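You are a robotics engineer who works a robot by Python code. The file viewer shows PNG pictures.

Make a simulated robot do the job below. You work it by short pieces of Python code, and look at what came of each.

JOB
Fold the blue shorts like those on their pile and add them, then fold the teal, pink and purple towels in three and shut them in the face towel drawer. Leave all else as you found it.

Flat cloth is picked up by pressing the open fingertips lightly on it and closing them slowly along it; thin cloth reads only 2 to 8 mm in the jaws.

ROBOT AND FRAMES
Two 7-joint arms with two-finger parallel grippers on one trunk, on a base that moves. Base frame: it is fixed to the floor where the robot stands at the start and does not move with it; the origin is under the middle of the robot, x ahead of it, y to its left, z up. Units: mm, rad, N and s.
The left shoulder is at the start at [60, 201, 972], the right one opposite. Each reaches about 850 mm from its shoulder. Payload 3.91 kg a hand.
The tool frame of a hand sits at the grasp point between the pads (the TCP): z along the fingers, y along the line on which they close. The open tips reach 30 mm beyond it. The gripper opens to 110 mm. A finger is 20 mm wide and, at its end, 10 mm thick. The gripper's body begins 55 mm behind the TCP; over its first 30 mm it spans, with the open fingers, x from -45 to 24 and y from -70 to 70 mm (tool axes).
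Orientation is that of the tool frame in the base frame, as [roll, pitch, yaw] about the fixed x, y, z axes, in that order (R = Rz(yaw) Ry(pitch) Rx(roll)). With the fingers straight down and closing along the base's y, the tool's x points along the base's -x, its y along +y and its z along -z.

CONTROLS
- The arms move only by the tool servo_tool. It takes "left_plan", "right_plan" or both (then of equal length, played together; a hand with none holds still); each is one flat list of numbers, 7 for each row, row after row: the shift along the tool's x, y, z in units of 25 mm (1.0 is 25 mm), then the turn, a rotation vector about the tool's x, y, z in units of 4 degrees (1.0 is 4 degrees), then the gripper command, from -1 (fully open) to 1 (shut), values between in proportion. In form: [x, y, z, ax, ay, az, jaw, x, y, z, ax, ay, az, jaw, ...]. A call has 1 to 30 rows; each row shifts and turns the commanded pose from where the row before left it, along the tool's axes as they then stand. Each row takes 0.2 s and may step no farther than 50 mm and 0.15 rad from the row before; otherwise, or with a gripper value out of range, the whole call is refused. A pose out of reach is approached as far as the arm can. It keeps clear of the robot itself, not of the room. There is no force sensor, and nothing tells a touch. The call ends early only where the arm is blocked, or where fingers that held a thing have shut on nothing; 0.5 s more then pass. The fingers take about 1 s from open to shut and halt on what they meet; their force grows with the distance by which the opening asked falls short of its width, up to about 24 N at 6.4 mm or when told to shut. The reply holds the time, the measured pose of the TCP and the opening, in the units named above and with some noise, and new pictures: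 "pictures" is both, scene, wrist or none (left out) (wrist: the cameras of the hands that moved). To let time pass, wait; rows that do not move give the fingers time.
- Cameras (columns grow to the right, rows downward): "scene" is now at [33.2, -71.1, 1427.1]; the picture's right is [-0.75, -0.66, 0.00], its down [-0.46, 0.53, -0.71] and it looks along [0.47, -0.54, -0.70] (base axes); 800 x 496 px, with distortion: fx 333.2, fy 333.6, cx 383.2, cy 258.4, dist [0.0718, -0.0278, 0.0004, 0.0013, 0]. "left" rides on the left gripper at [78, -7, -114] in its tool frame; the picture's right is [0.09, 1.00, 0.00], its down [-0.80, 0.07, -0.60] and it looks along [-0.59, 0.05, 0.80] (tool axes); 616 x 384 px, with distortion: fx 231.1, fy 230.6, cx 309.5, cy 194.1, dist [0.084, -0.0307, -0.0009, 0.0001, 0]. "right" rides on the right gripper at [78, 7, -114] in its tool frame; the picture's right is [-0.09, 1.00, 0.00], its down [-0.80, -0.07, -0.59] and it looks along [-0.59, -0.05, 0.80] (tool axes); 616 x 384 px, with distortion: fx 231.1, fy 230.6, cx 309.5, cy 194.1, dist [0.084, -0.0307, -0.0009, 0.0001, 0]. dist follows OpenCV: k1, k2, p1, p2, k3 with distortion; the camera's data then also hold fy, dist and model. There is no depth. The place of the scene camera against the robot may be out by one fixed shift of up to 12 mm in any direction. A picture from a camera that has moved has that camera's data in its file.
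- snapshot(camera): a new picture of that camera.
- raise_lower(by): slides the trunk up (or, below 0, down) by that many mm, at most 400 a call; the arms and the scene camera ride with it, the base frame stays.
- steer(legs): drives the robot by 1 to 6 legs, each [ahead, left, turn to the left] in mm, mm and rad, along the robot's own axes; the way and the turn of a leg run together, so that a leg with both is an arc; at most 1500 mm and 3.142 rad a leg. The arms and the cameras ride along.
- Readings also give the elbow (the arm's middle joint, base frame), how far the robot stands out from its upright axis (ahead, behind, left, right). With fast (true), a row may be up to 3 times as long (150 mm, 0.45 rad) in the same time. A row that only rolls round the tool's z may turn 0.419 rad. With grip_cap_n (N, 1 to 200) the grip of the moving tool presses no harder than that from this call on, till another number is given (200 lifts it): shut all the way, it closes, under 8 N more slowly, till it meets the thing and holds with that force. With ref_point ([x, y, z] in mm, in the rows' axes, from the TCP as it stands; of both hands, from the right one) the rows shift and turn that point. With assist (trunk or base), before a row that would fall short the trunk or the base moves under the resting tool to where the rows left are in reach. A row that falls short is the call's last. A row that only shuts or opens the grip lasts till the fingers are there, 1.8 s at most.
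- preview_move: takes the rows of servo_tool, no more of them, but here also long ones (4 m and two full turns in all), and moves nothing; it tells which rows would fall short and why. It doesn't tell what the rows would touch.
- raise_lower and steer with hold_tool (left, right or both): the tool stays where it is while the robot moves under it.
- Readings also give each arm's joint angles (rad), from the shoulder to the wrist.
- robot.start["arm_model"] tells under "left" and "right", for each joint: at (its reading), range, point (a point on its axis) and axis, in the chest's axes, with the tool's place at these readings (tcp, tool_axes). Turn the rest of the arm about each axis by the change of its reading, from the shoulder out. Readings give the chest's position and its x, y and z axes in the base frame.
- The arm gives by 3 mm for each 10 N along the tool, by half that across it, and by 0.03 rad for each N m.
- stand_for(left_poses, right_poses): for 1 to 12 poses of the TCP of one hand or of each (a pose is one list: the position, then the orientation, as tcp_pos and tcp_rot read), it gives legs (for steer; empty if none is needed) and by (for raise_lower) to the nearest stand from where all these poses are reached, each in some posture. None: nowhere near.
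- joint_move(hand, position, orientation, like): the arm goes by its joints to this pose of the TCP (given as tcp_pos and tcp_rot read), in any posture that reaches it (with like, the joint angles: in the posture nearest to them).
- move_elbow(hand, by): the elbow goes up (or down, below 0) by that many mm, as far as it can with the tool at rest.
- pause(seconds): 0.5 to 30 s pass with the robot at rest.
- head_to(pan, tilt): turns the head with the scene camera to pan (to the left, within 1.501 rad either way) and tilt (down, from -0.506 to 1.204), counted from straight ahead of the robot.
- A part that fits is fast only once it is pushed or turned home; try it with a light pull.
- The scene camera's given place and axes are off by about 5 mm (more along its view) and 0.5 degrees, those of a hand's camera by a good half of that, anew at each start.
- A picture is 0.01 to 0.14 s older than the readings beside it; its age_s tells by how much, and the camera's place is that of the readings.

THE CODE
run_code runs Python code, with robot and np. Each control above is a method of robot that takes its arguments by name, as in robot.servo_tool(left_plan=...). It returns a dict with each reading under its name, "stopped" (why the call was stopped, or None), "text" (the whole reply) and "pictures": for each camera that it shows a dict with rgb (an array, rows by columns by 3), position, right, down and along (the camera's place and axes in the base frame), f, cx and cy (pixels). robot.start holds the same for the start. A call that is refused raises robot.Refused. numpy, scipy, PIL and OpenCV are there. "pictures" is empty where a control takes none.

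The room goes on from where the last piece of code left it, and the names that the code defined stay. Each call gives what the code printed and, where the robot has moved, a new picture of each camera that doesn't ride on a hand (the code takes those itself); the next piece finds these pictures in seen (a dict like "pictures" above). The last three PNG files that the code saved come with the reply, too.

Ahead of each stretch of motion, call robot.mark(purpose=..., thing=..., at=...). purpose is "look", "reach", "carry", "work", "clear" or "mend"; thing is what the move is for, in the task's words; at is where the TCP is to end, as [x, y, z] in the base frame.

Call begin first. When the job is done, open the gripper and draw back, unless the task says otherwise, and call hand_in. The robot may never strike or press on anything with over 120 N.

Request:
begin()

```text
The code runs in /workdir/runs/start0.
t: 0.0
left_tcp_pos: [444.5, -29.7, 834.8]
left_tcp_rot: [-3.142, -0.002, -3.142]
left_gripper_width: 110.0
left_joint angles: [-0.625, 0.845, -0.096, 1.604, -0.286, 0.904, 0.757]
left_elbow: [265.0, 139.0, 1234.0]
right_tcp_pos: [306.9, -322.9, 880.9]
right_tcp_rot: [3.14, -0.002, -3.14]
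right_gripper_width: 110.0
right_joint angles: [0.216, 0.024, -0.077, 2.196, -0.442, 0.867, -0.016]
right_elbow: [68.0, -319.0, 1289.0]
trunk travel left (down, up): [-416.0, 174.0]
robot x, y, heading: [-1.6, 2.0, -0.002]
stands out: [500.0, 290.0, 300.0, 390.0]
chest position: [1.5, -0.9, 971.9]
chest axes: [[1.0, 0.0, -0.0015], [0.0, 1.0, 0.0009], [0.0015, -0.0009, 1.0]]
head pan, tilt: [-0.852, 0.778]
at 0 s; pictures: scene
```

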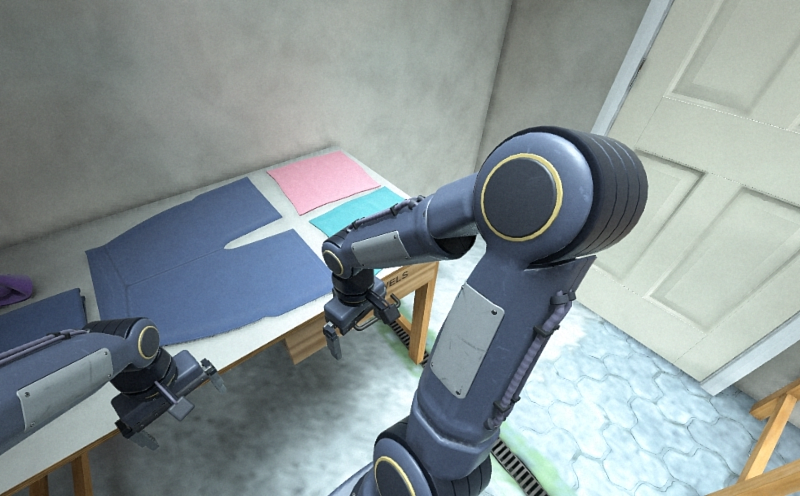

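```python
print(robot.start.keys())
print(robot.start['arm_model'])
print({k:v for k,v in robot.start['pictures']['scene'].items() if k!='rgb'})
robot.mark(purpose="look", thing="table with shorts and towels", at=[444,-30,835])
r=robot.head_to(pan=0.0,tilt=0.8)
print(r['text'])
from PIL import Image
S0=robot.start['pictures']['scene']; S1=r['pictures']['scene']
print({k:v for k,v in S1.items() if k!='rgb'})
```

```text
dict_keys(['stopped', 'text', 't', 'left_tcp_pos', 'left_tcp_rot', 'left_gripper_width', 'left_joint angles', 'left_elbow', 'right_tcp_pos', 'right_tcp_rot', 'right_gripper_width', 'right_joint angles', 'right_elbow', 'trunk travel left (down, up)', 'robot x, y, heading', 'stands out', 'chest position', 'chest axes', 'head pan, tilt', 'pictures', 'arm_model'])
{'left': {'at': [-0.62553, 0.84456, -0.09599, 1.60431, -0.28711, 0.90338, 0.75695], 'range': [[-2.25147, 2.25147], [-1.46608, 2.05949], [-2.56563, 2.56563], [0.03491, 2.6529], [-2.86234, 2.86234], [-2.00713, 2.00713], [-3.00197, 3.00197]], 'point': [[58.8, 147.0, -151.0], [58.5, 202.3, 0.1], [119.9, 183.8, 78.7], [263.0, 140.5, 262.1], [320.1, 86.6, 200.4], [441.6, -27.9, 69.5], [441.7, -28.0, -0.5]], 'axis': [[-0.0014, 0.3438, 0.9391], [0.5859, 0.7613, -0.2778], [-0.605, 0.1828, -0.775], [0.5316, 0.8174, -0.2222], [-0.5722, 0.5399, 0.6173], [0.6866, 0.727, 0.0006], [-0.0019, 0.001, 1.0]], 'slides': [False, False, False, False, False, False, False], 'tcp': [441.9, -28.1, -135.5], 'tool_axes': [[-1.0, -0.0002, -0.0019], [-0.0002, 1.0, -0.001], [0.0019, -0.001, -1.0]]}, 'right': {'at': [0.21712, 0.02426, -0.07697, 2.19615, -0.44209, 0.86708, -0.01536], 'range': [[-2.25147, 2.25147], [-1.46608, 2.05949], [-2.56563, 2.56563], [0.03491, 2.6529], [-2.86234, 2.86234], [-2.00713, 2.00713], [-3.00197, 3.00197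]], 'point': [[58.8, -145.5, -150.7], [58.5, -200.5, 0.5], [60.8, -235.7, 95.6], [66.1, -317.7, 317.4], [142.2, -318.8, 252.9], [304.1, -321.2, 115.7], [304.1, -321.2, 45.7]], 'axis': [[0.0014, 0.342, -0.9397], [0.2149, 0.9176, 0.3343], [0.0222, -0.3468, 0.9377], [0.2893, 0.9, 0.326], [0.7629, -0.011, -0.6464], [0.0141, 0.9999, -0.0004], [0.0008, -0.0004, -1.0]], 'slides': [False, False, False, False, False, False, False], 'tcp': [304.3, -321.3, -89.3], 'tool_axes': [[-1.0, -0.0012, -0.0008], [-0.0012, 1.0, -0.0004], [0.0008, -0.0004, -1.0]]}}
{'position': array([  33.2,  -71.1, 1427.1]), 'right': array([-7.526e-01, -6.585e-01,  5.000e-04]), 'down': array([-0.4635,  0.5291, -0.7108]), 'along': array([ 0.4678, -0.5352, -0.7034]), 'f': 333.2, 'cx': 383.2, 'cy': 258.4, 'fy': 333.6, 'dist': array([ 0.0718, -0.0278,  0.0004,  0.0013,  0.    ]), 'model': 'radial', 'age_s': 0.086}
t: 1.6
left_tcp_pos: [444.6, -29.7, 835.1]
left_tcp_rot: [3.14, -0.002, -3.142]
left_gripper_width: 110.0
left_joint angles: [-0.625, 0.845, -0.096, 1.602, -0.286, 0.906, 0.756]
left_elbow: [265.0, 139.0, 1234.0]
right_tcp_pos: [307.1, -322.9, 881.1]
right_tcp_rot: [3.14, -0.004, -3.14]
right_gripper_width: 110.0
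right_joint angles: [0.216, 0.024, -0.077, 2.194, -0.44, 0.869, -0.017]
right_elbow: [68.0, -319.0, 1289.0]
trunk travel left (down, up): [-416.0, 174.0]
robot x, y, heading: [-1.6, 2.0, -0.002]
stands out: [500.0, 290.0, 300.0, 390.0]
chest position: [1.5, -0.9, 971.9]
chest axes: [[1.0, 0.0, -0.0015], [0.0, 1.0, 0.0009], [0.0015, -0.0009, 1.0]]
head pan, tilt: [0.0, 0.801]
{'position': array([ 6.350e+01, -1.300e+00,  1.425e+03]), 'right': array([-6.e-04, -1.e+00, -9.e-04]), 'down': array([-0.7191,  0.001 , -0.6949]), 'along': array([ 6.949e-01,  3.000e-04, -7.191e-01]), 'f': 333.2, 'cx': 383.2, 'cy': 258.4, 'fy': 333.6, 'dist': array([ 0.0718, -0.0278,  0.0004,  0.0013,  0.    ]), 'model': 'radial', 'age_s': 0.09}
at 2 s; pictures: scene
```

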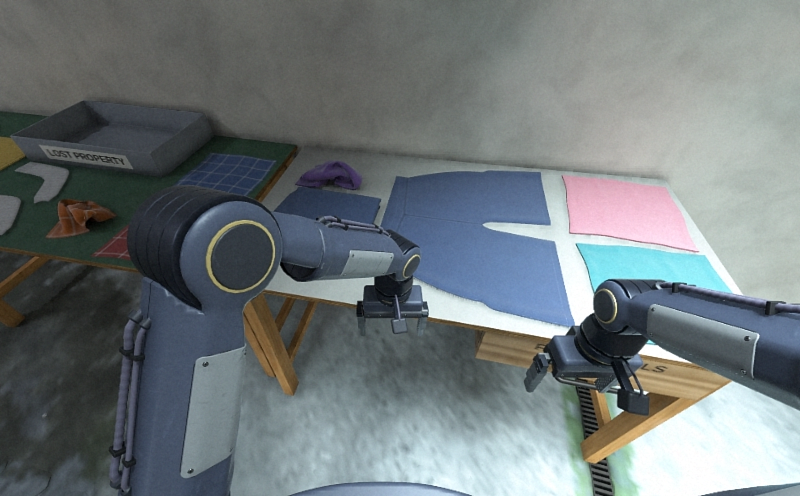

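```python
import cv2, numpy as np
from PIL import Image
from scipy.spatial.transform import Rotation as Rot
def save(img,name,scale=1):
    im=Image.fromarray(img)
    if scale!=1: im=im.resize((int(im.width*scale),int(im.height*scale)),Image.LANCZOS)
    im.save(name)
def KK(p): return np.array([[p['f'],0,p['cx']],[0,p.get('fy',p['f']),p['cy']],[0,0,1.]])
def RR(p): return np.stack([p['right'],p['down'],p['along']],1).astype(float)
def ray(p,u,v):
    n=cv2.undistortPointsIter(np.array([[[u,v]]],float),KK(p),np.array(p['dist'],float),None,None,(3,50,1e-8))[0,0]
    d=RR(p)@np.array([n[0],n[1],1.]); return d/np.linalg.norm(d)
def hit(p,u,v,z):
    d=ray(p,u,v); o=np.array(p['position'],float); return o+d*(z-o[2])/d[2]
def proj(p,P):
    P=np.atleast_2d(np.array(P,float)); c=(P-np.array(p['position']))@RR(p)
    x=c[:,0]/c[:,2]; y=c[:,1]/c[:,2]; k1,k2,p1,p2,k3=p['dist']
    r2=x*x+y*y; r2c=np.minimum(r2,3.0); s=1+k1*r2c+k2*r2c**2
    xd=x*s+2*p1*x*y+p2*(r2+2*x*x); yd=y*s+p1*(r2+2*y*y)+2*p2*x*y
    uv=np.stack([p['f']*xd+p['cx'],p.get('fy',p['f'])*yd+p['cy']],1)
    uv[(c[:,2]<=0)|(r2>3.2)]=-1000
    return uv
def tri(obs):
    A=np.zeros((3,3));b=np.zeros(3)
    for p,u,v in obs:
        d=ray(p,u,v);M=np.eye(3)-np.outer(d,d);A+=M;b+=M@np.array(p['position'])
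    X=np.linalg.solve(A,b)
    return X,[np.round(proj(p,X)[0]-[u,v],1) for p,u,v in obs]
def crop(p,box,name,scale=3):
    x0,y0,x1,y1=box; save(np.ascontiguousarray(p['rgb'][y0:y1,x0:x1]),name,scale)
L0=robot.snapshot(camera='left')['pictures']['left']; R0=robot.snapshot(camera='right')['pictures']['right']
save(L0['rgb'],'l.png',2); save(R0['rgb'],'r.png',2)
crop(S1,(240,120,780,440),'s.png',2.6)
print({k:v for k,v in L0.items() if k!='rgb'})
```

```text
{'position': array([367.3, -36.3, 948.3]), 'right': array([-0.0896,  0.996 ,  0.0013]), 'down': array([0.802 , 0.0712, 0.593 ]), 'along': array([ 0.5906,  0.0541, -0.8052]), 'f': 231.1, 'cx': 309.5, 'cy': 194.1, 'fy': 230.6, 'dist': array([ 0.084 , -0.0307, -0.0009,  0.0001,  0.    ]), 'model': 'radial', 'age_s': 0.083}
at 2 s; pictures: l.png, r.png, s.png
```

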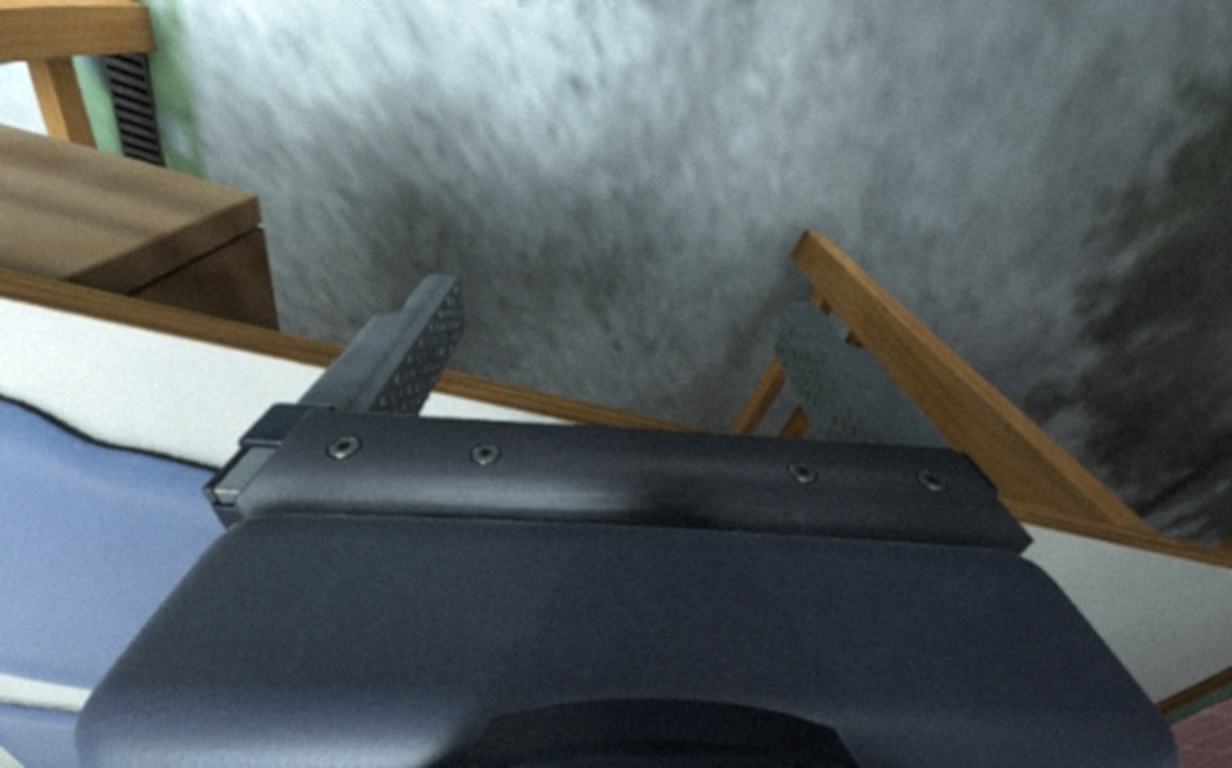

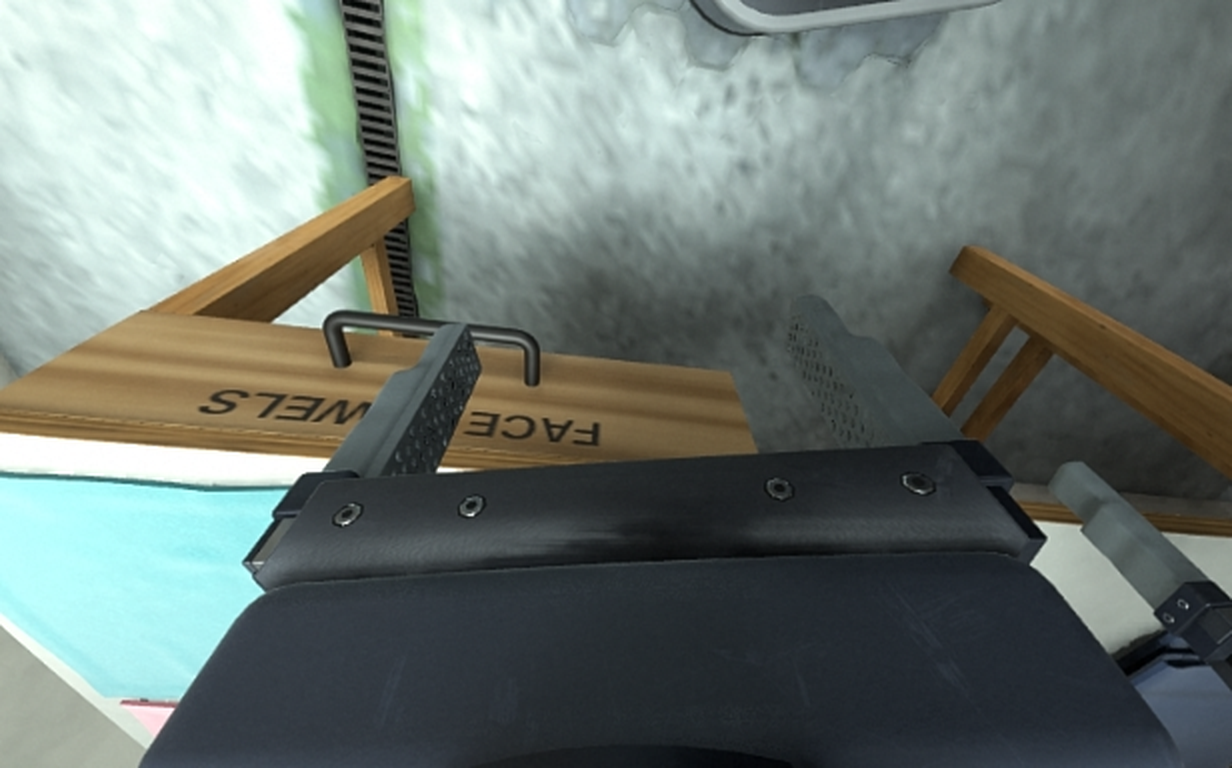

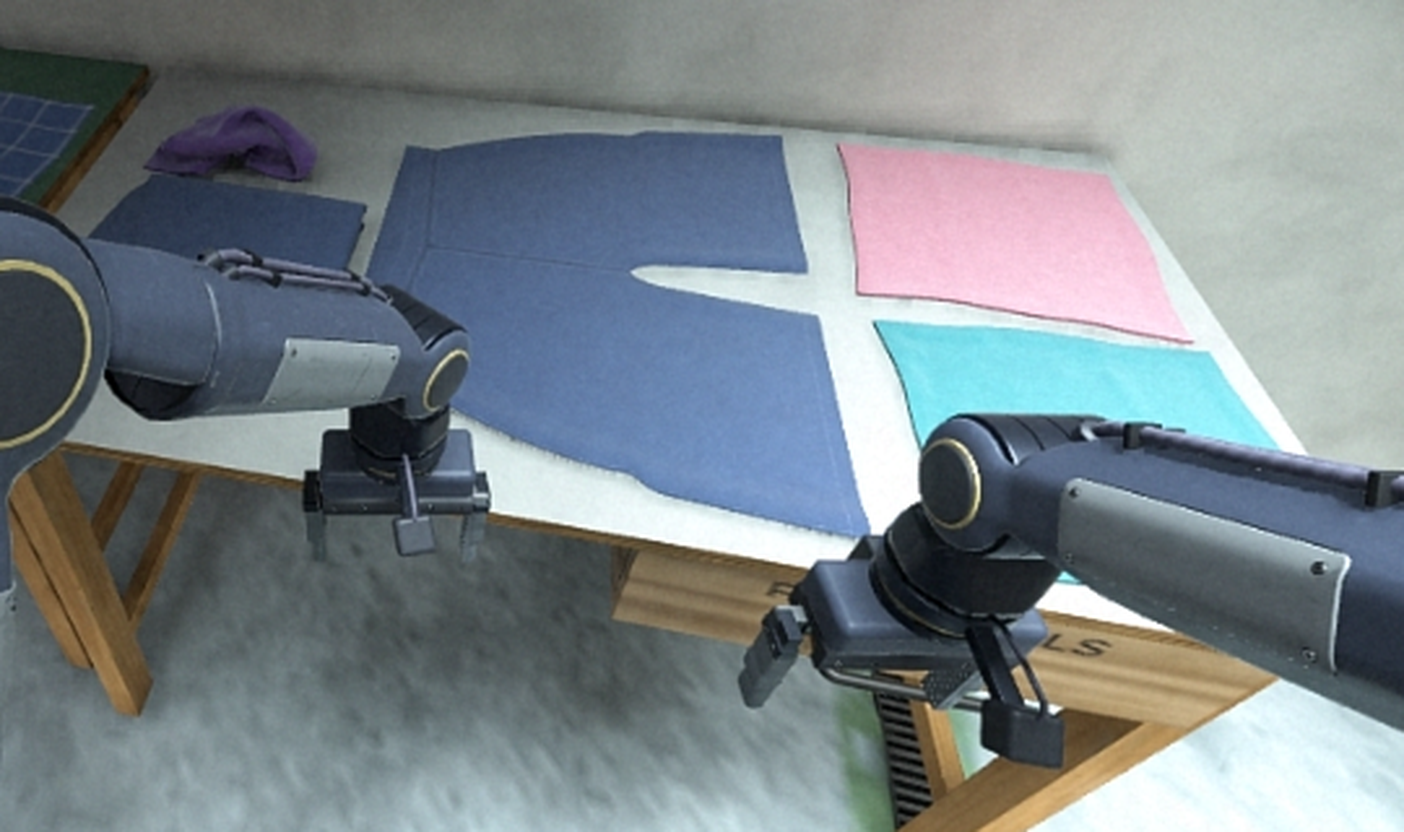

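```python
print(tri([(S1,476.5,358.5),(R0,366,186),(L0,128.5,97)]))
print(tri([(S1,698.8,251.5),(R0,61,351),(S0,383,185)]))
def ortho(p,z,xr,yr,res=1.0,name=None,grid=50):
    xs=np.arange(xr[1],xr[0],-res); ys=np.arange(yr[1],yr[0],-res)
    Y,X=np.meshgrid(ys,xs)
    uv=proj(p,np.stack([X.ravel(),Y.ravel(),np.full(X.size,z)],1)).reshape(X.shape+(2,)).astype(np.float32)
    im=cv2.remap(p['rgb'],uv[...,0],uv[...,1],cv2.INTER_CUBIC)
    if grid:
        ov=im.copy()
        for x in range(int(np.ceil(xr[0]/grid))*grid,int(xr[1]),grid):
            r_=int((xr[1]-x)/res); cv2.line(ov,(0,r_),(im.shape[1],r_),(255,255,0),1)
        for y in range(int(np.ceil(yr[0]/grid))*grid,int(yr[1]),grid):
            c_=int((yr[1]-y)/res); cv2.line(ov,(c_,0),(c_,im.shape[0]),(255,255,0),1)
        im=cv2.addWeighted(im,0.8,ov,0.2,0)
        for x in range(int(np.ceil(xr[0]/grid))*grid,int(xr[1]),grid):
            cv2.putText(im,str(x),(0,int((xr[1]-x)/res)+4),0,0.4,(255,0,0),1)
        for y in range(int(np.ceil(yr[0]/grid))*grid,int(yr[1]),grid):
            cv2.putText(im,str(y),(int((yr[1]-y)/res)-14,10),0,0.4,(255,0,0),1)
    if name: save(im,name)
    return im
crop(S0,(0,130,460,380),'s0.png',3)
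```

```text
(array([ 462.88068646, -234.46393753,  659.11920309]), [array([ 1.9, -0.3]), array([ 1.7, -1.9]), array([2.3, 2.8])])
(array([ 681.95217202, -804.6178313 ,  806.38864402]), [array([4.2, 0.8]), array([ 2.4, -0.5]), array([-1.4,  0.3])])
at 2 s; pictures: s0.png
```

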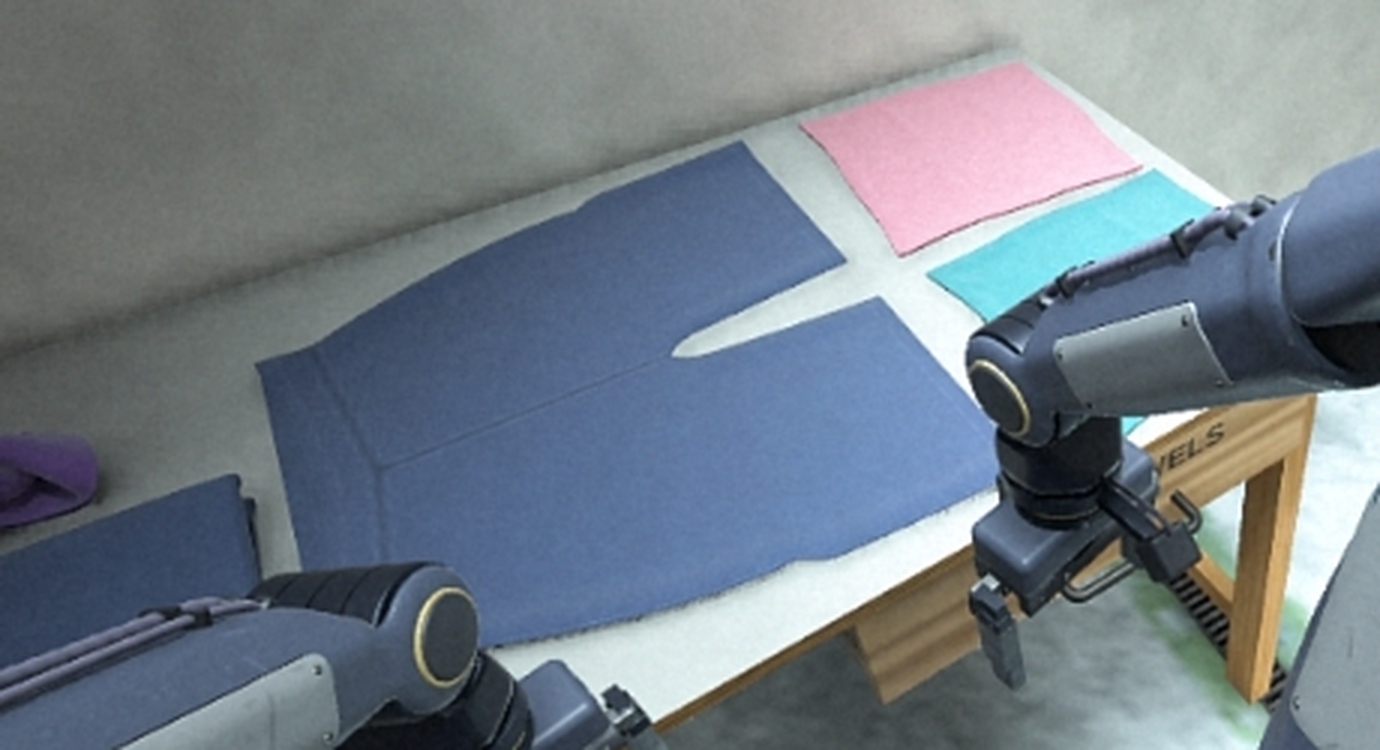

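```python
ortho(S1,790,(300,1200),(-950,650),1.2,'o1.png');
a=ortho(L0,790,(350,800),(-900,300),1.2);b=ortho(R0,790,(350,800),(-900,300),1.2);c=ortho(S0,790,(350,800),(-900,300),1.2);d=ortho(S1,790,(350,800),(-900,300),1.2)
save(np.vstack([a,b,c,d]),'o2.png')
```

```text
at 2 s; pictures: o1.png, o2.png
```

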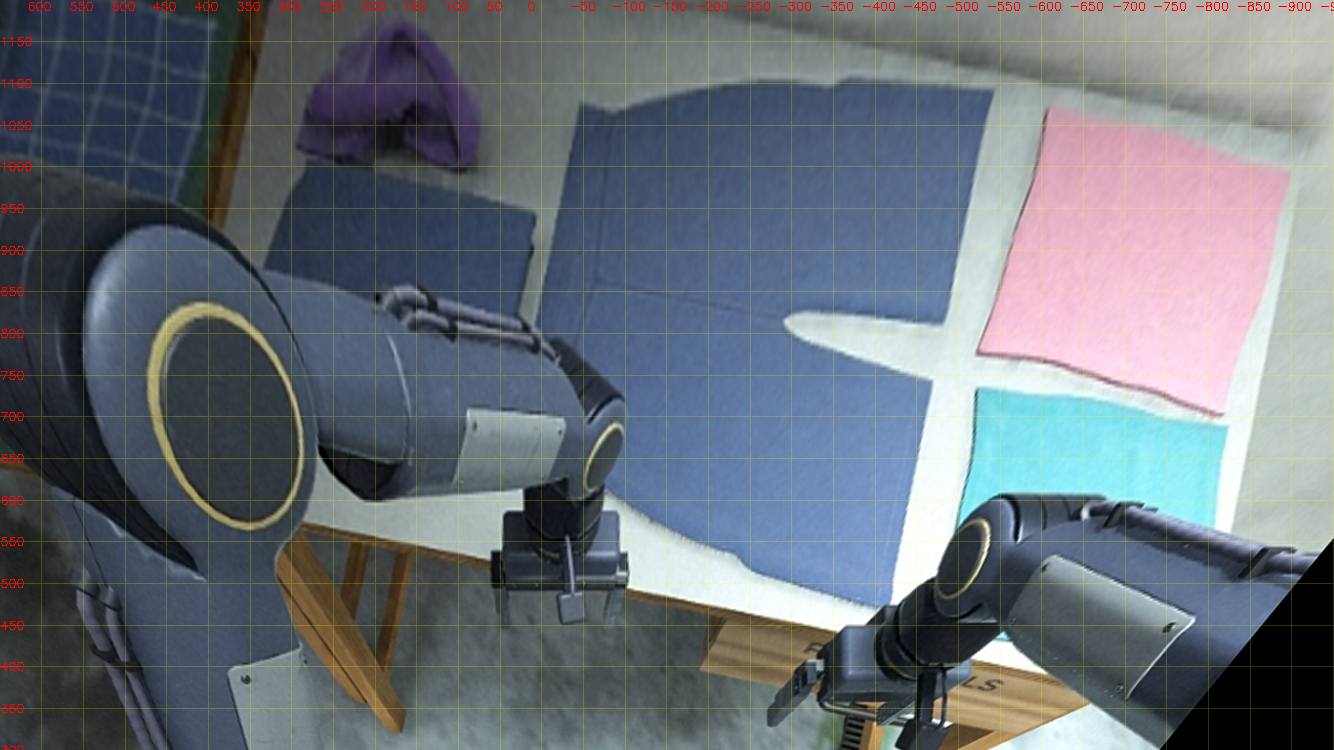

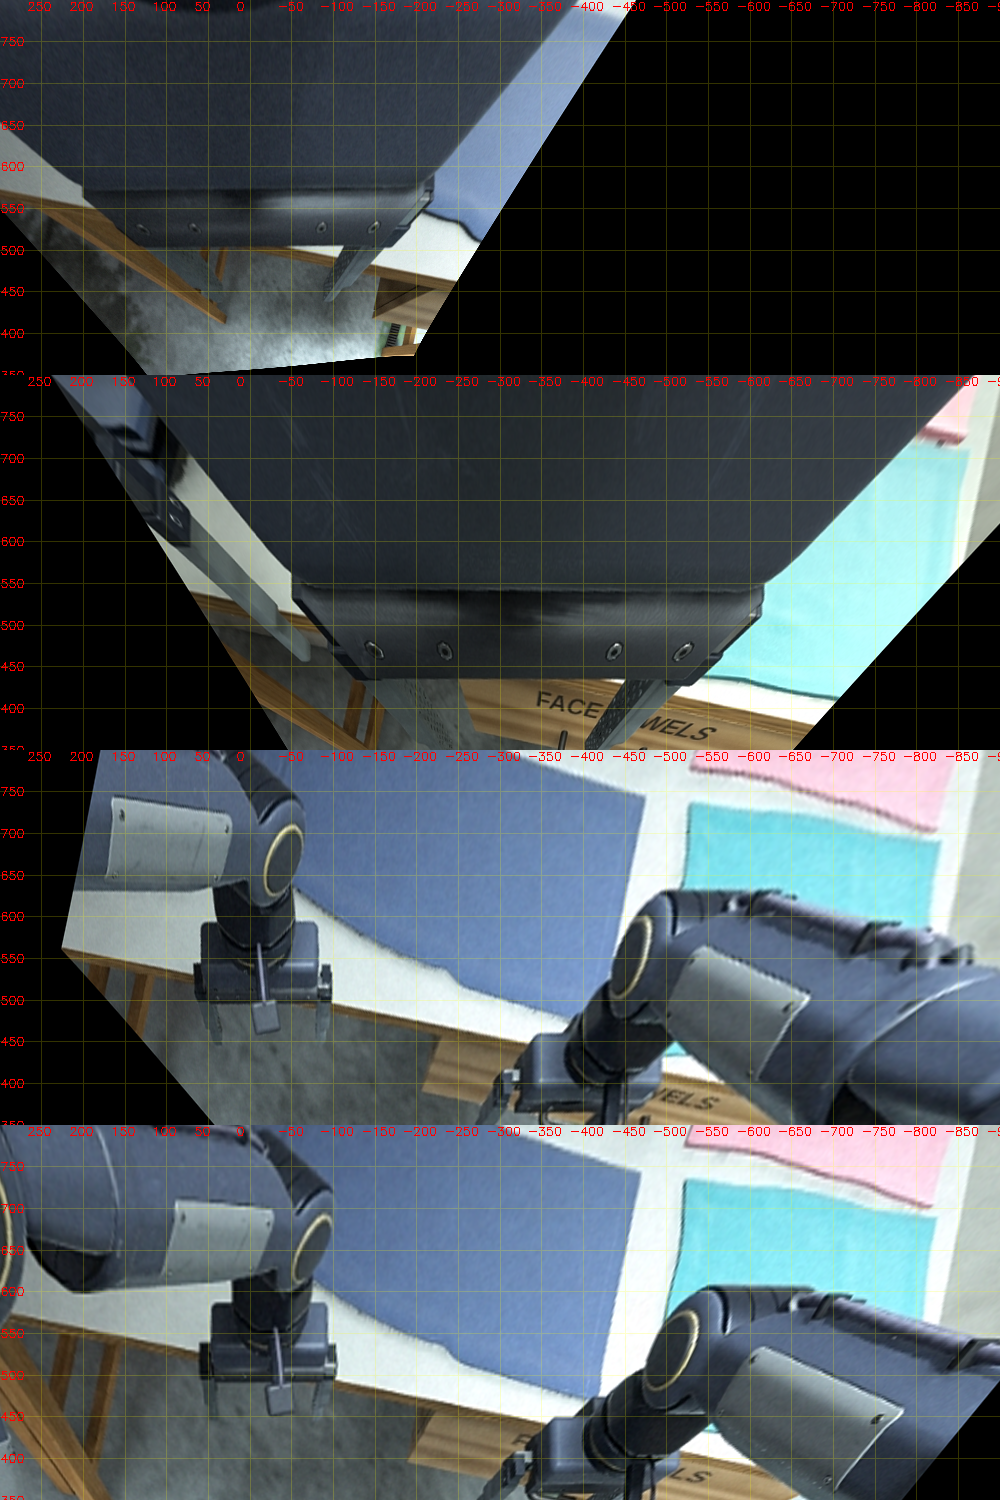

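```python
print(hit(S1,289,394,0),hit(S1,590,462,0),hit(S1,272,376,0),hit(S1,12,325,0))
print(hit(S0,419,363,0))
print(tri([(S0,419,363),(R0,203,92)]))
crop(S1,(260,140,420,240),'a.png',7)
crop(S0,(0,260,120,350),'b.png',8)
import inspect
print([m for m in dir(robot) if not m.startswith('_')])
r=robot.preview_move(left_plan=[0,1,0,0,0,0,-1]); print(r)
```

```text
[ 6.45467860e+02  3.98184967e+02 -2.27373675e-13] [ 407.45408913 -754.09094926    0.        ] [7.24290991e+02 4.88328918e+02 2.27373675e-13] [ 998.56798609 1790.3366989     0.        ]
[ 409.13750275 -751.49180595    0.        ]
(array([ 455.23615278, -831.17474452, -171.69026694]), [array([-0.4,  0.2]), array([-0.5, -0.2])])
['Refused', 'start']
{'stopped': None, 'text': 'every row is in reach', 'every row is in reach': '', 'pictures': {}}
at 2 s; pictures: scene, a.png, b.png
```

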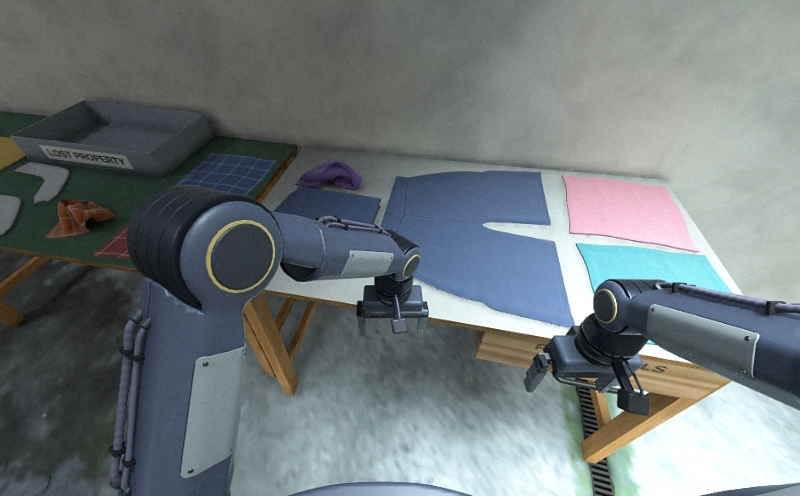

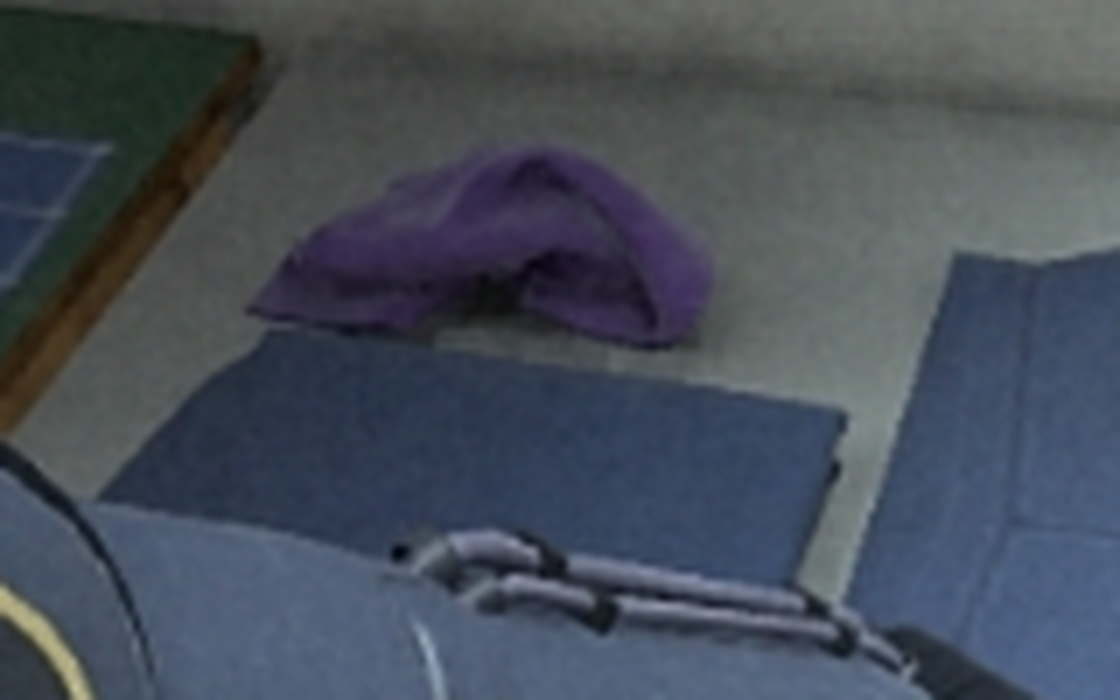

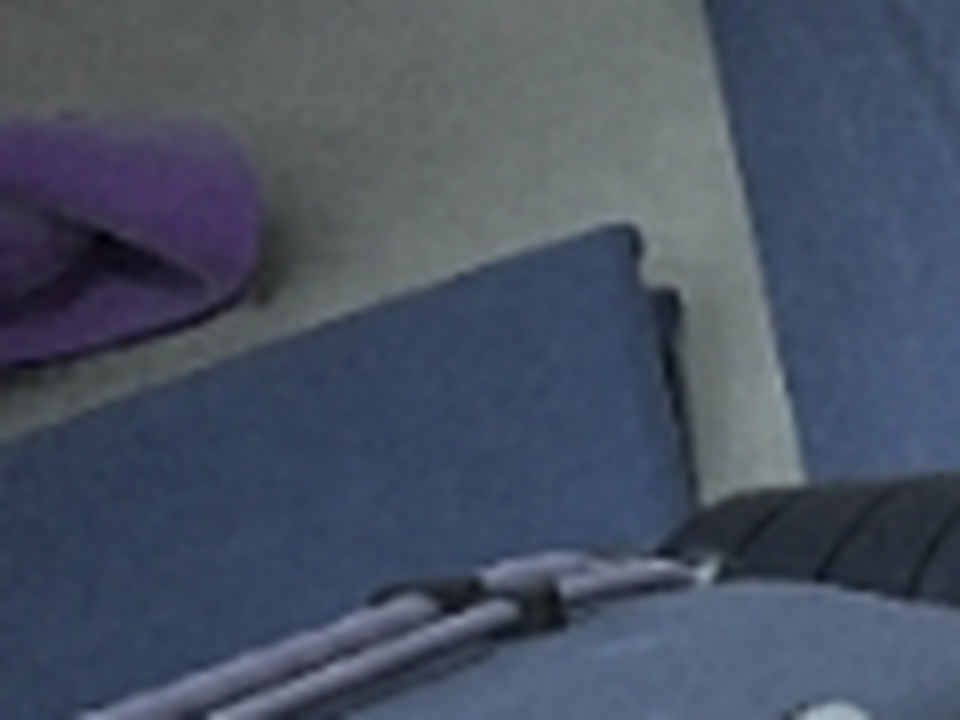

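```python
from scipy.spatial.transform import Slerp
from scipy.interpolate import PchipInterpolator
R0m=Rot.from_matrix(np.diag([-1.,1,-1]))
def down(yaw=0,tilt=0,roll=0):
    return Rot.from_euler('z',yaw)*Rot.from_euler('y',-tilt)*Rot.from_euler('x',roll)*R0m
ST={}
JAW={'left':-1.,'right':-1.}
def upd(r):
    for k,v in r.items():
        if k not in('pictures','text'): ST[k]=v
    return r
upd(robot.start)
def cur(h): return np.array(ST[h+'_tcp_pos'],float),Rot.from_euler('xyz',ST[h+'_tcp_rot'])
def jw(w): return float(np.clip(1-2*w/110.,-1,1))
def rows_from(p,R,seq):
    out=[]
    for q,Q,j in seq:
        d=R.inv().apply(np.array(q)-p)/25.; a=(R.inv()*Q).as_rotvec()/np.radians(4)
        out.append([*d,*a,j]); p=np.array(q,float);R=Q
    return out
def sample(h,wps,ns,smooth=True,start=None):
    p,R=start if start is not None else cur(h)
    P=[p];Rs=[R];J=[JAW[h]]
    for w in wps:
        P.append(np.array(w[0],float) if w[0] is not None else P[-1]); Rs.append(w[1] if w[1] is not None else Rs[-1]); J.append(w[2] if len(w)>2 and w[2] is not None else J[-1])
    T=np.concatenate([[0],np.cumsum(ns)]); t=np.arange(1,T[-1]+1)
    P=np.array(P)
    if smooth and len(P)>2: pp=PchipInterpolator(T,P)(t)
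    else: pp=np.stack([np.interp(t,T,P[:,i]) for i in range(3)],1)
    rr=Slerp(T,Rot.concatenate(Rs))(t); jj=np.interp(t,T,J)
    return [(pp[i],rr[i],float(jj[i])) for i in range(len(t))]
def auto_ns(hw,step,rstep):
    n=None
    for h,wps in hw.items():
        p,R=cur(h); m=[]
        for w in wps:
            q=np.array(w[0],float) if w[0] is not None else p; Q=w[1] if w[1] is not None else R
            m.append(max(1,int(np.ceil(np.linalg.norm(q-p)/step)),int(np.ceil((R.inv()*Q).magnitude()/rstep)))); p,R=q,Q
        n=m if n is None else [max(a,b) for a,b in zip(n,m)]
    return n
def show(r=None):
    for h in('left','right'):
        p,R=cur(h); print(h,np.round(p,1),'rot',np.round(ST[h+'_tcp_rot'],3),'w',ST[h+'_gripper_width'],'elb',ST[h+'_elbow'],'q',ST[h+'_joint angles'])
    print('base',ST['robot x, y, heading'],'trunk',ST['trunk travel left (down, up)'],'out',ST['stands out'],'t',ST['t'])
def move(left=None,right=None,ns=None,step=35,rstep=0.12,smooth=True,preview=False,pictures=None,start=None,quiet=False,**kw):
    hw={h:w for h,w in(('left',left),('right',right)) if w is not None}
    if ns is None: ns=auto_ns(hw,step,rstep)
    seqs={h:sample(h,w,ns,smooth,(start or {}).get(h)) for h,w in hw.items()}
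    rows={h:rows_from(*((start or {}).get(h) or cur(h)),seqs[h]) for h in hw}
    N=sum(ns)
    if preview:
        if N>30:
            idx=np.unique(np.round(np.linspace(0,N-1,30)).astype(int)); rows={h:rows_from(*cur(h),[seqs[h][i] for i in idx]) for h in hw}
        r=robot.preview_move(**{h+'_plan':[float(x) for row in rows[h] for x in row] for h in hw}); print('preview',N,':',r['text']); return r
    for i in range(0,N,30):
        a={h+'_plan':[float(x) for row in rows[h][i:i+30] for x in row] for h in hw}
        if pictures and i+30>=N: a['pictures']=pictures
        r=upd(robot.servo_tool(**a,**kw))
        for h in hw: JAW[h]=rows[h][min(i+29,N-1)][6]
        if r['stopped']: print('STOPPED',r['stopped']); print(r['text']); break
    for h in hw:
        p,R=cur(h)
        if not quiet: print(h,'at',np.round(p,1),'err',np.round(p-seqs[h][-1][0],1),'rerr %.3f'%(R.inv()*seqs[h][-1][1]).magnitude(),'w',ST[h+'_gripper_width'])
    return r
def snap(c='scene'): return upd(robot.snapshot(camera=c))['pictures'][c]
robot.mark(purpose="look", thing="pile of folded shorts", at=[560,400,1000])
r=upd(robot.raise_lower(by=140)); show()
move(left=[((560,400,1000),down(-0.45,0.35))],preview=True)
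r=move(left=[((560,400,1000),down(-0.45,0.35))],pictures='both'); show()
S2=r['pictures']['scene'];L2=r['pictures']['left']
save(L2['rgb'],'l.png',2)
ortho(S2,797,(300,1250),(-950,550),1.2,'o1.png');
```

```text
left [444.6 -29.6 973.8] rot [ 3.140e+00 -2.000e-03 -3.142e+00] w 110.0 elb [265.0, 139.0, 1373.0] q [-0.625, 0.846, -0.096, 1.604, -0.288, 0.904, 0.757]
right [ 306.9 -322.9 1020.4] rot [ 3.14  -0.004 -3.14 ] w 110.0 elb [68.0, -319.0, 1429.0] q [0.169, 0.024, -0.126, 2.196, -0.44, 0.867, -0.017]
base [-1.6, 2.0, -0.002] trunk [-556.0, 34.0] out [500.0, 290.0, 300.0, 390.0] t 3.9
preview 13 : every row is in reach
left at [ 558.6  401.6 1001.6] err [-1.4  1.6  1.6] rerr 0.004 w 110.0
left [ 558.6  401.6 1001.6] rot [3.142 0.354 2.69 ] w 110.0 elb [224.0, 382.0, 1346.0] q [0.497, 0.586, 0.134, 1.4, -0.166, 0.798, -0.813]
right [ 306.9 -321.6 1021.3] rot [ 3.14  -0.004 -3.14 ] w 110.0 elb [68.0, -319.0, 1429.0] q [0.169, 0.023, -0.126, 2.196, -0.44, 0.869, -0.017]
base [-1.6, 2.0, -0.002] trunk [-556.0, 34.0] out [600.0, 290.0, 490.0, 390.0] t 7.6
at 8 s; pictures: scene, l.png, o1.png
```

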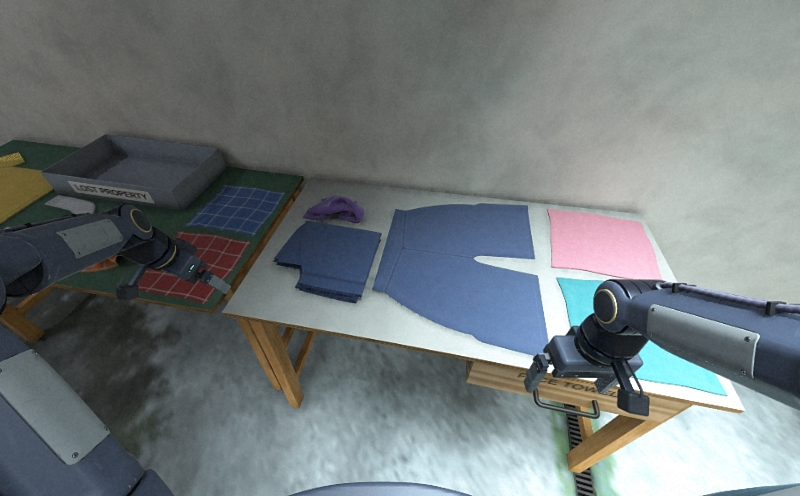

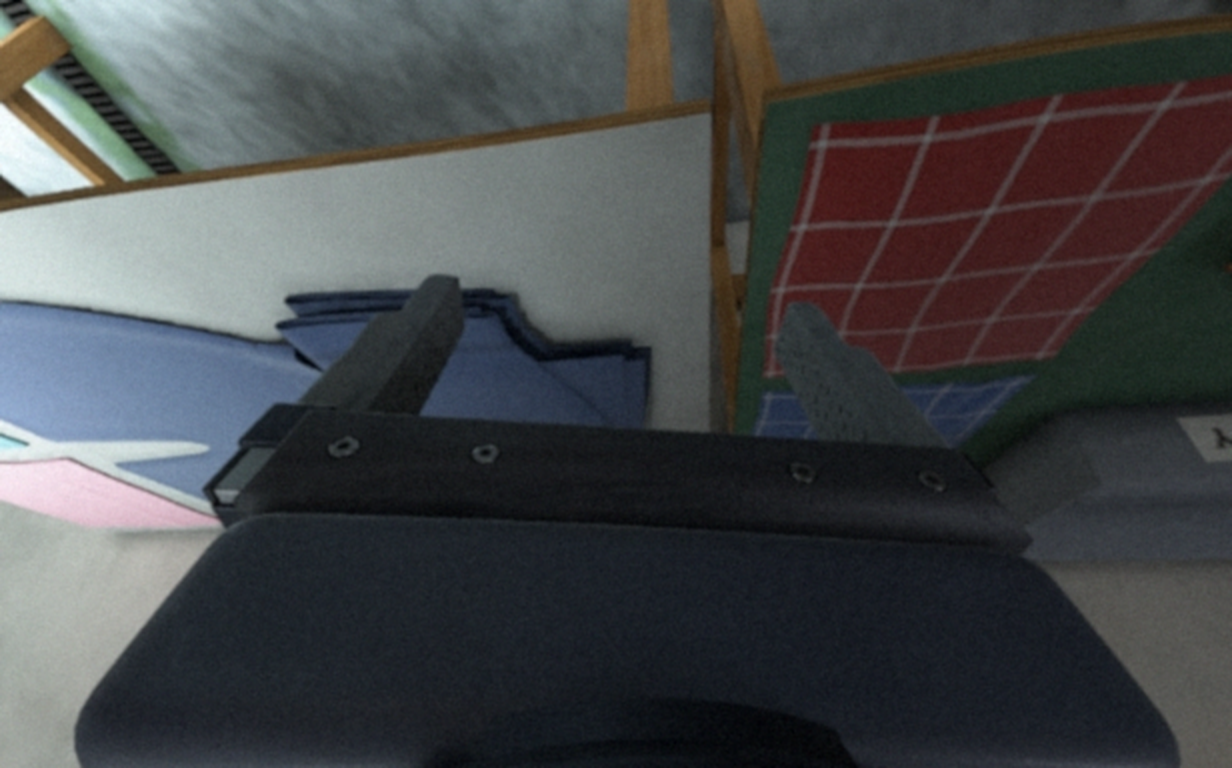

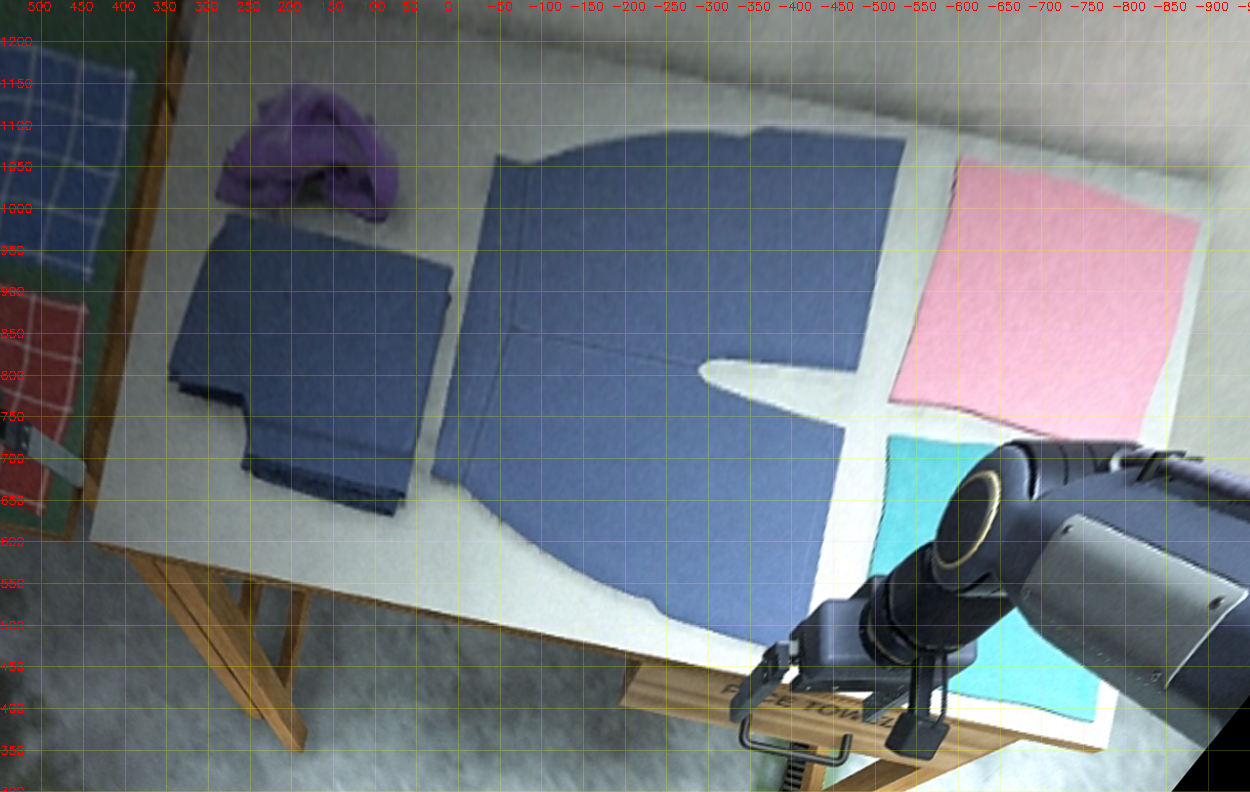

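```python
def avg(c='scene',n=6):
    ps=[snap(c) for i in range(n)]
    p=dict(ps[-1]); p['rgb']=np.clip(np.mean([q['rgb'].astype(float) for q in ps],0)+.5,0,255).astype(np.uint8)
    for k in('position','right','down','along'): p[k]=np.mean([q[k] for q in ps],0)
    return p
def gam(im,g=0.6): return (255*(im/255.)**g).astype(np.uint8)
def stretch(im,lo=1,hi=99):
    a,b=np.percentile(im,[lo,hi]); return np.clip((im.astype(float)-a)/(b-a)*255,0,255).astype(np.uint8)
S2=avg('scene',8);L2=avg('left',8)
save(stretch(S2['rgb'][185:315,260:420],0.5,85),'a.png',8)
save(stretch(L2['rgb'][125:225,120:340],0.5,80),'b.png',6)
print(ST['t'])
```

```text
7.6
at 8 s; pictures: a.png, b.png
```

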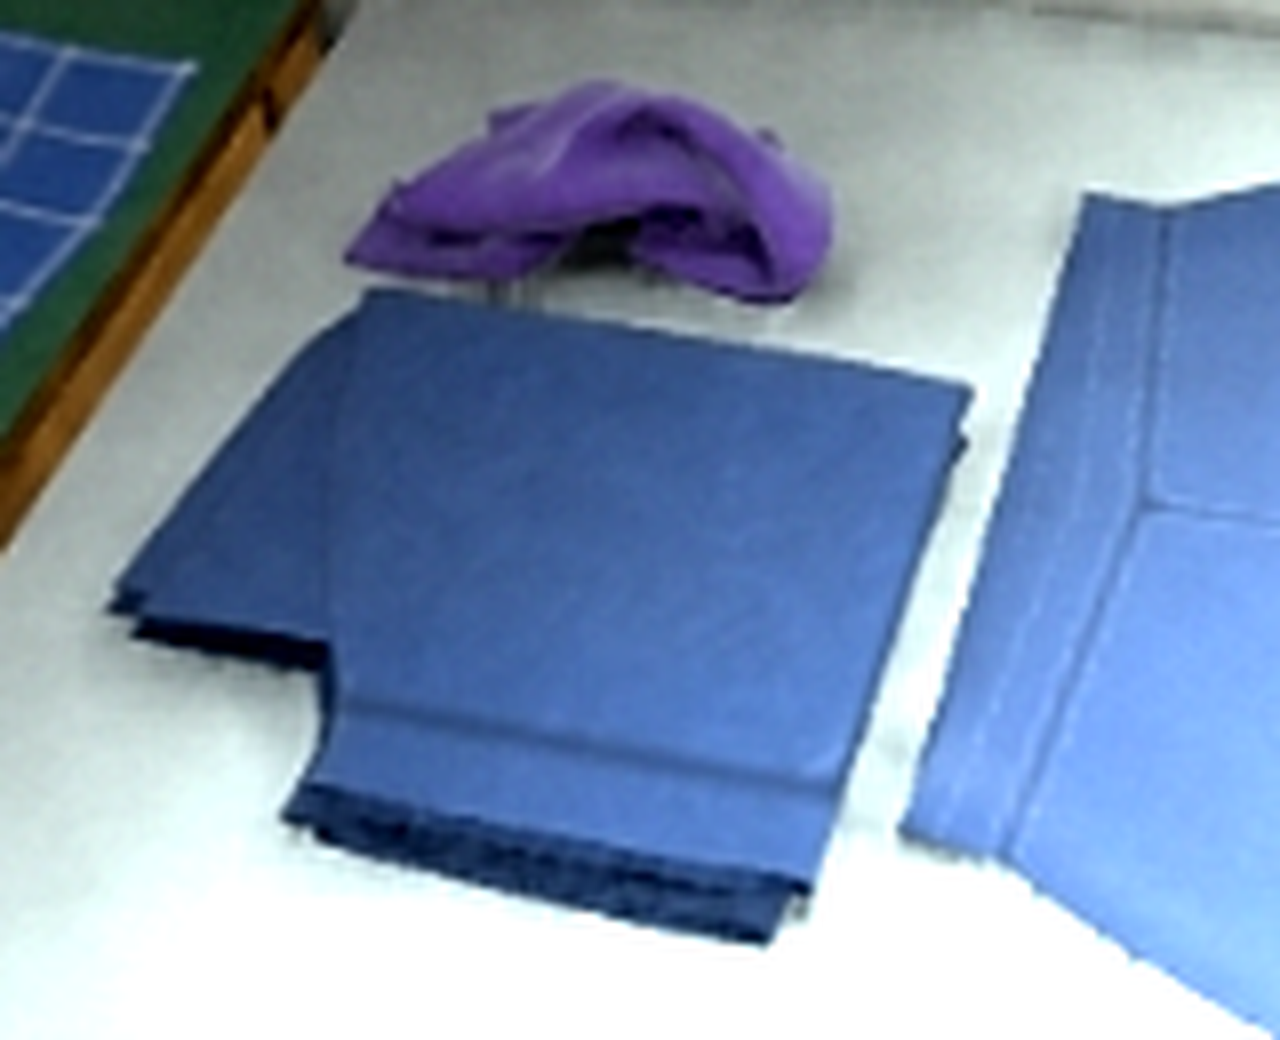

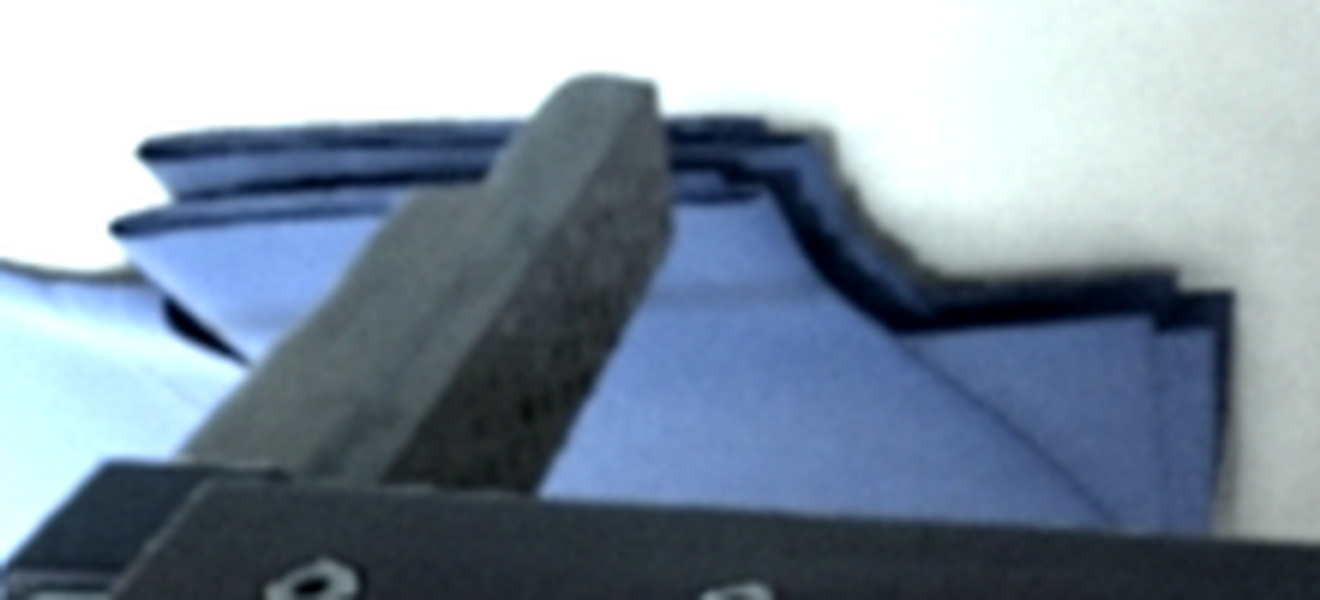

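```python
def P2(x,y): return (260+x/8-0.5,185+y/8-0.5)
def Q2(x,y): return (120+x/6-0.5,125+y/6-0.5)
for nm,s,l in [('top waist right',(808,882),(112,228)),('low waist right',(770,940),(138,152)),('top waist left',(305,785),(762,195)),('hem corner top',(118,585),(1215,330)),('low waist left',(285,822),(810,135)),('shorts waist corner',(900,832),(165,300))]:
    print(nm,tri([(S2,*P2(*s)),(L2,*Q2(*l))]))
# table front-left corner
crop(S2,(210,290,270,340),'a.png',12); crop(L2,(320,30,400,80),'b.png',12)
```

```text
top waist right (array([634.02122619,  63.04044419, 827.89124578]), [array([-0. ,  0.4]), array([0.3, 0.7])])
low waist right (array([623.0946978 ,  76.48028895, 811.48938612]), [array([ 0. , -0.1]), array([-0.1, -0.1])])
top waist left (array([676.48051762, 243.92080818, 830.27955464]), [array([0. , 0.3]), array([0.1, 0.5])])
hem corner top (array([783.41908358, 335.75586343, 821.60937931]), [array([0.1, 0.4]), array([0.3, 0.7])])
low waist left (array([676.65142184, 254.72908428, 810.52318026]), [array([0., 0.]), array([-0.,  0.])])
shorts waist corner (array([668.36919639,  32.12603797, 816.75009289]), [array([ 0. , -0.5]), array([-0.4, -0.7])])
at 8 s; pictures: a.png, b.png
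```

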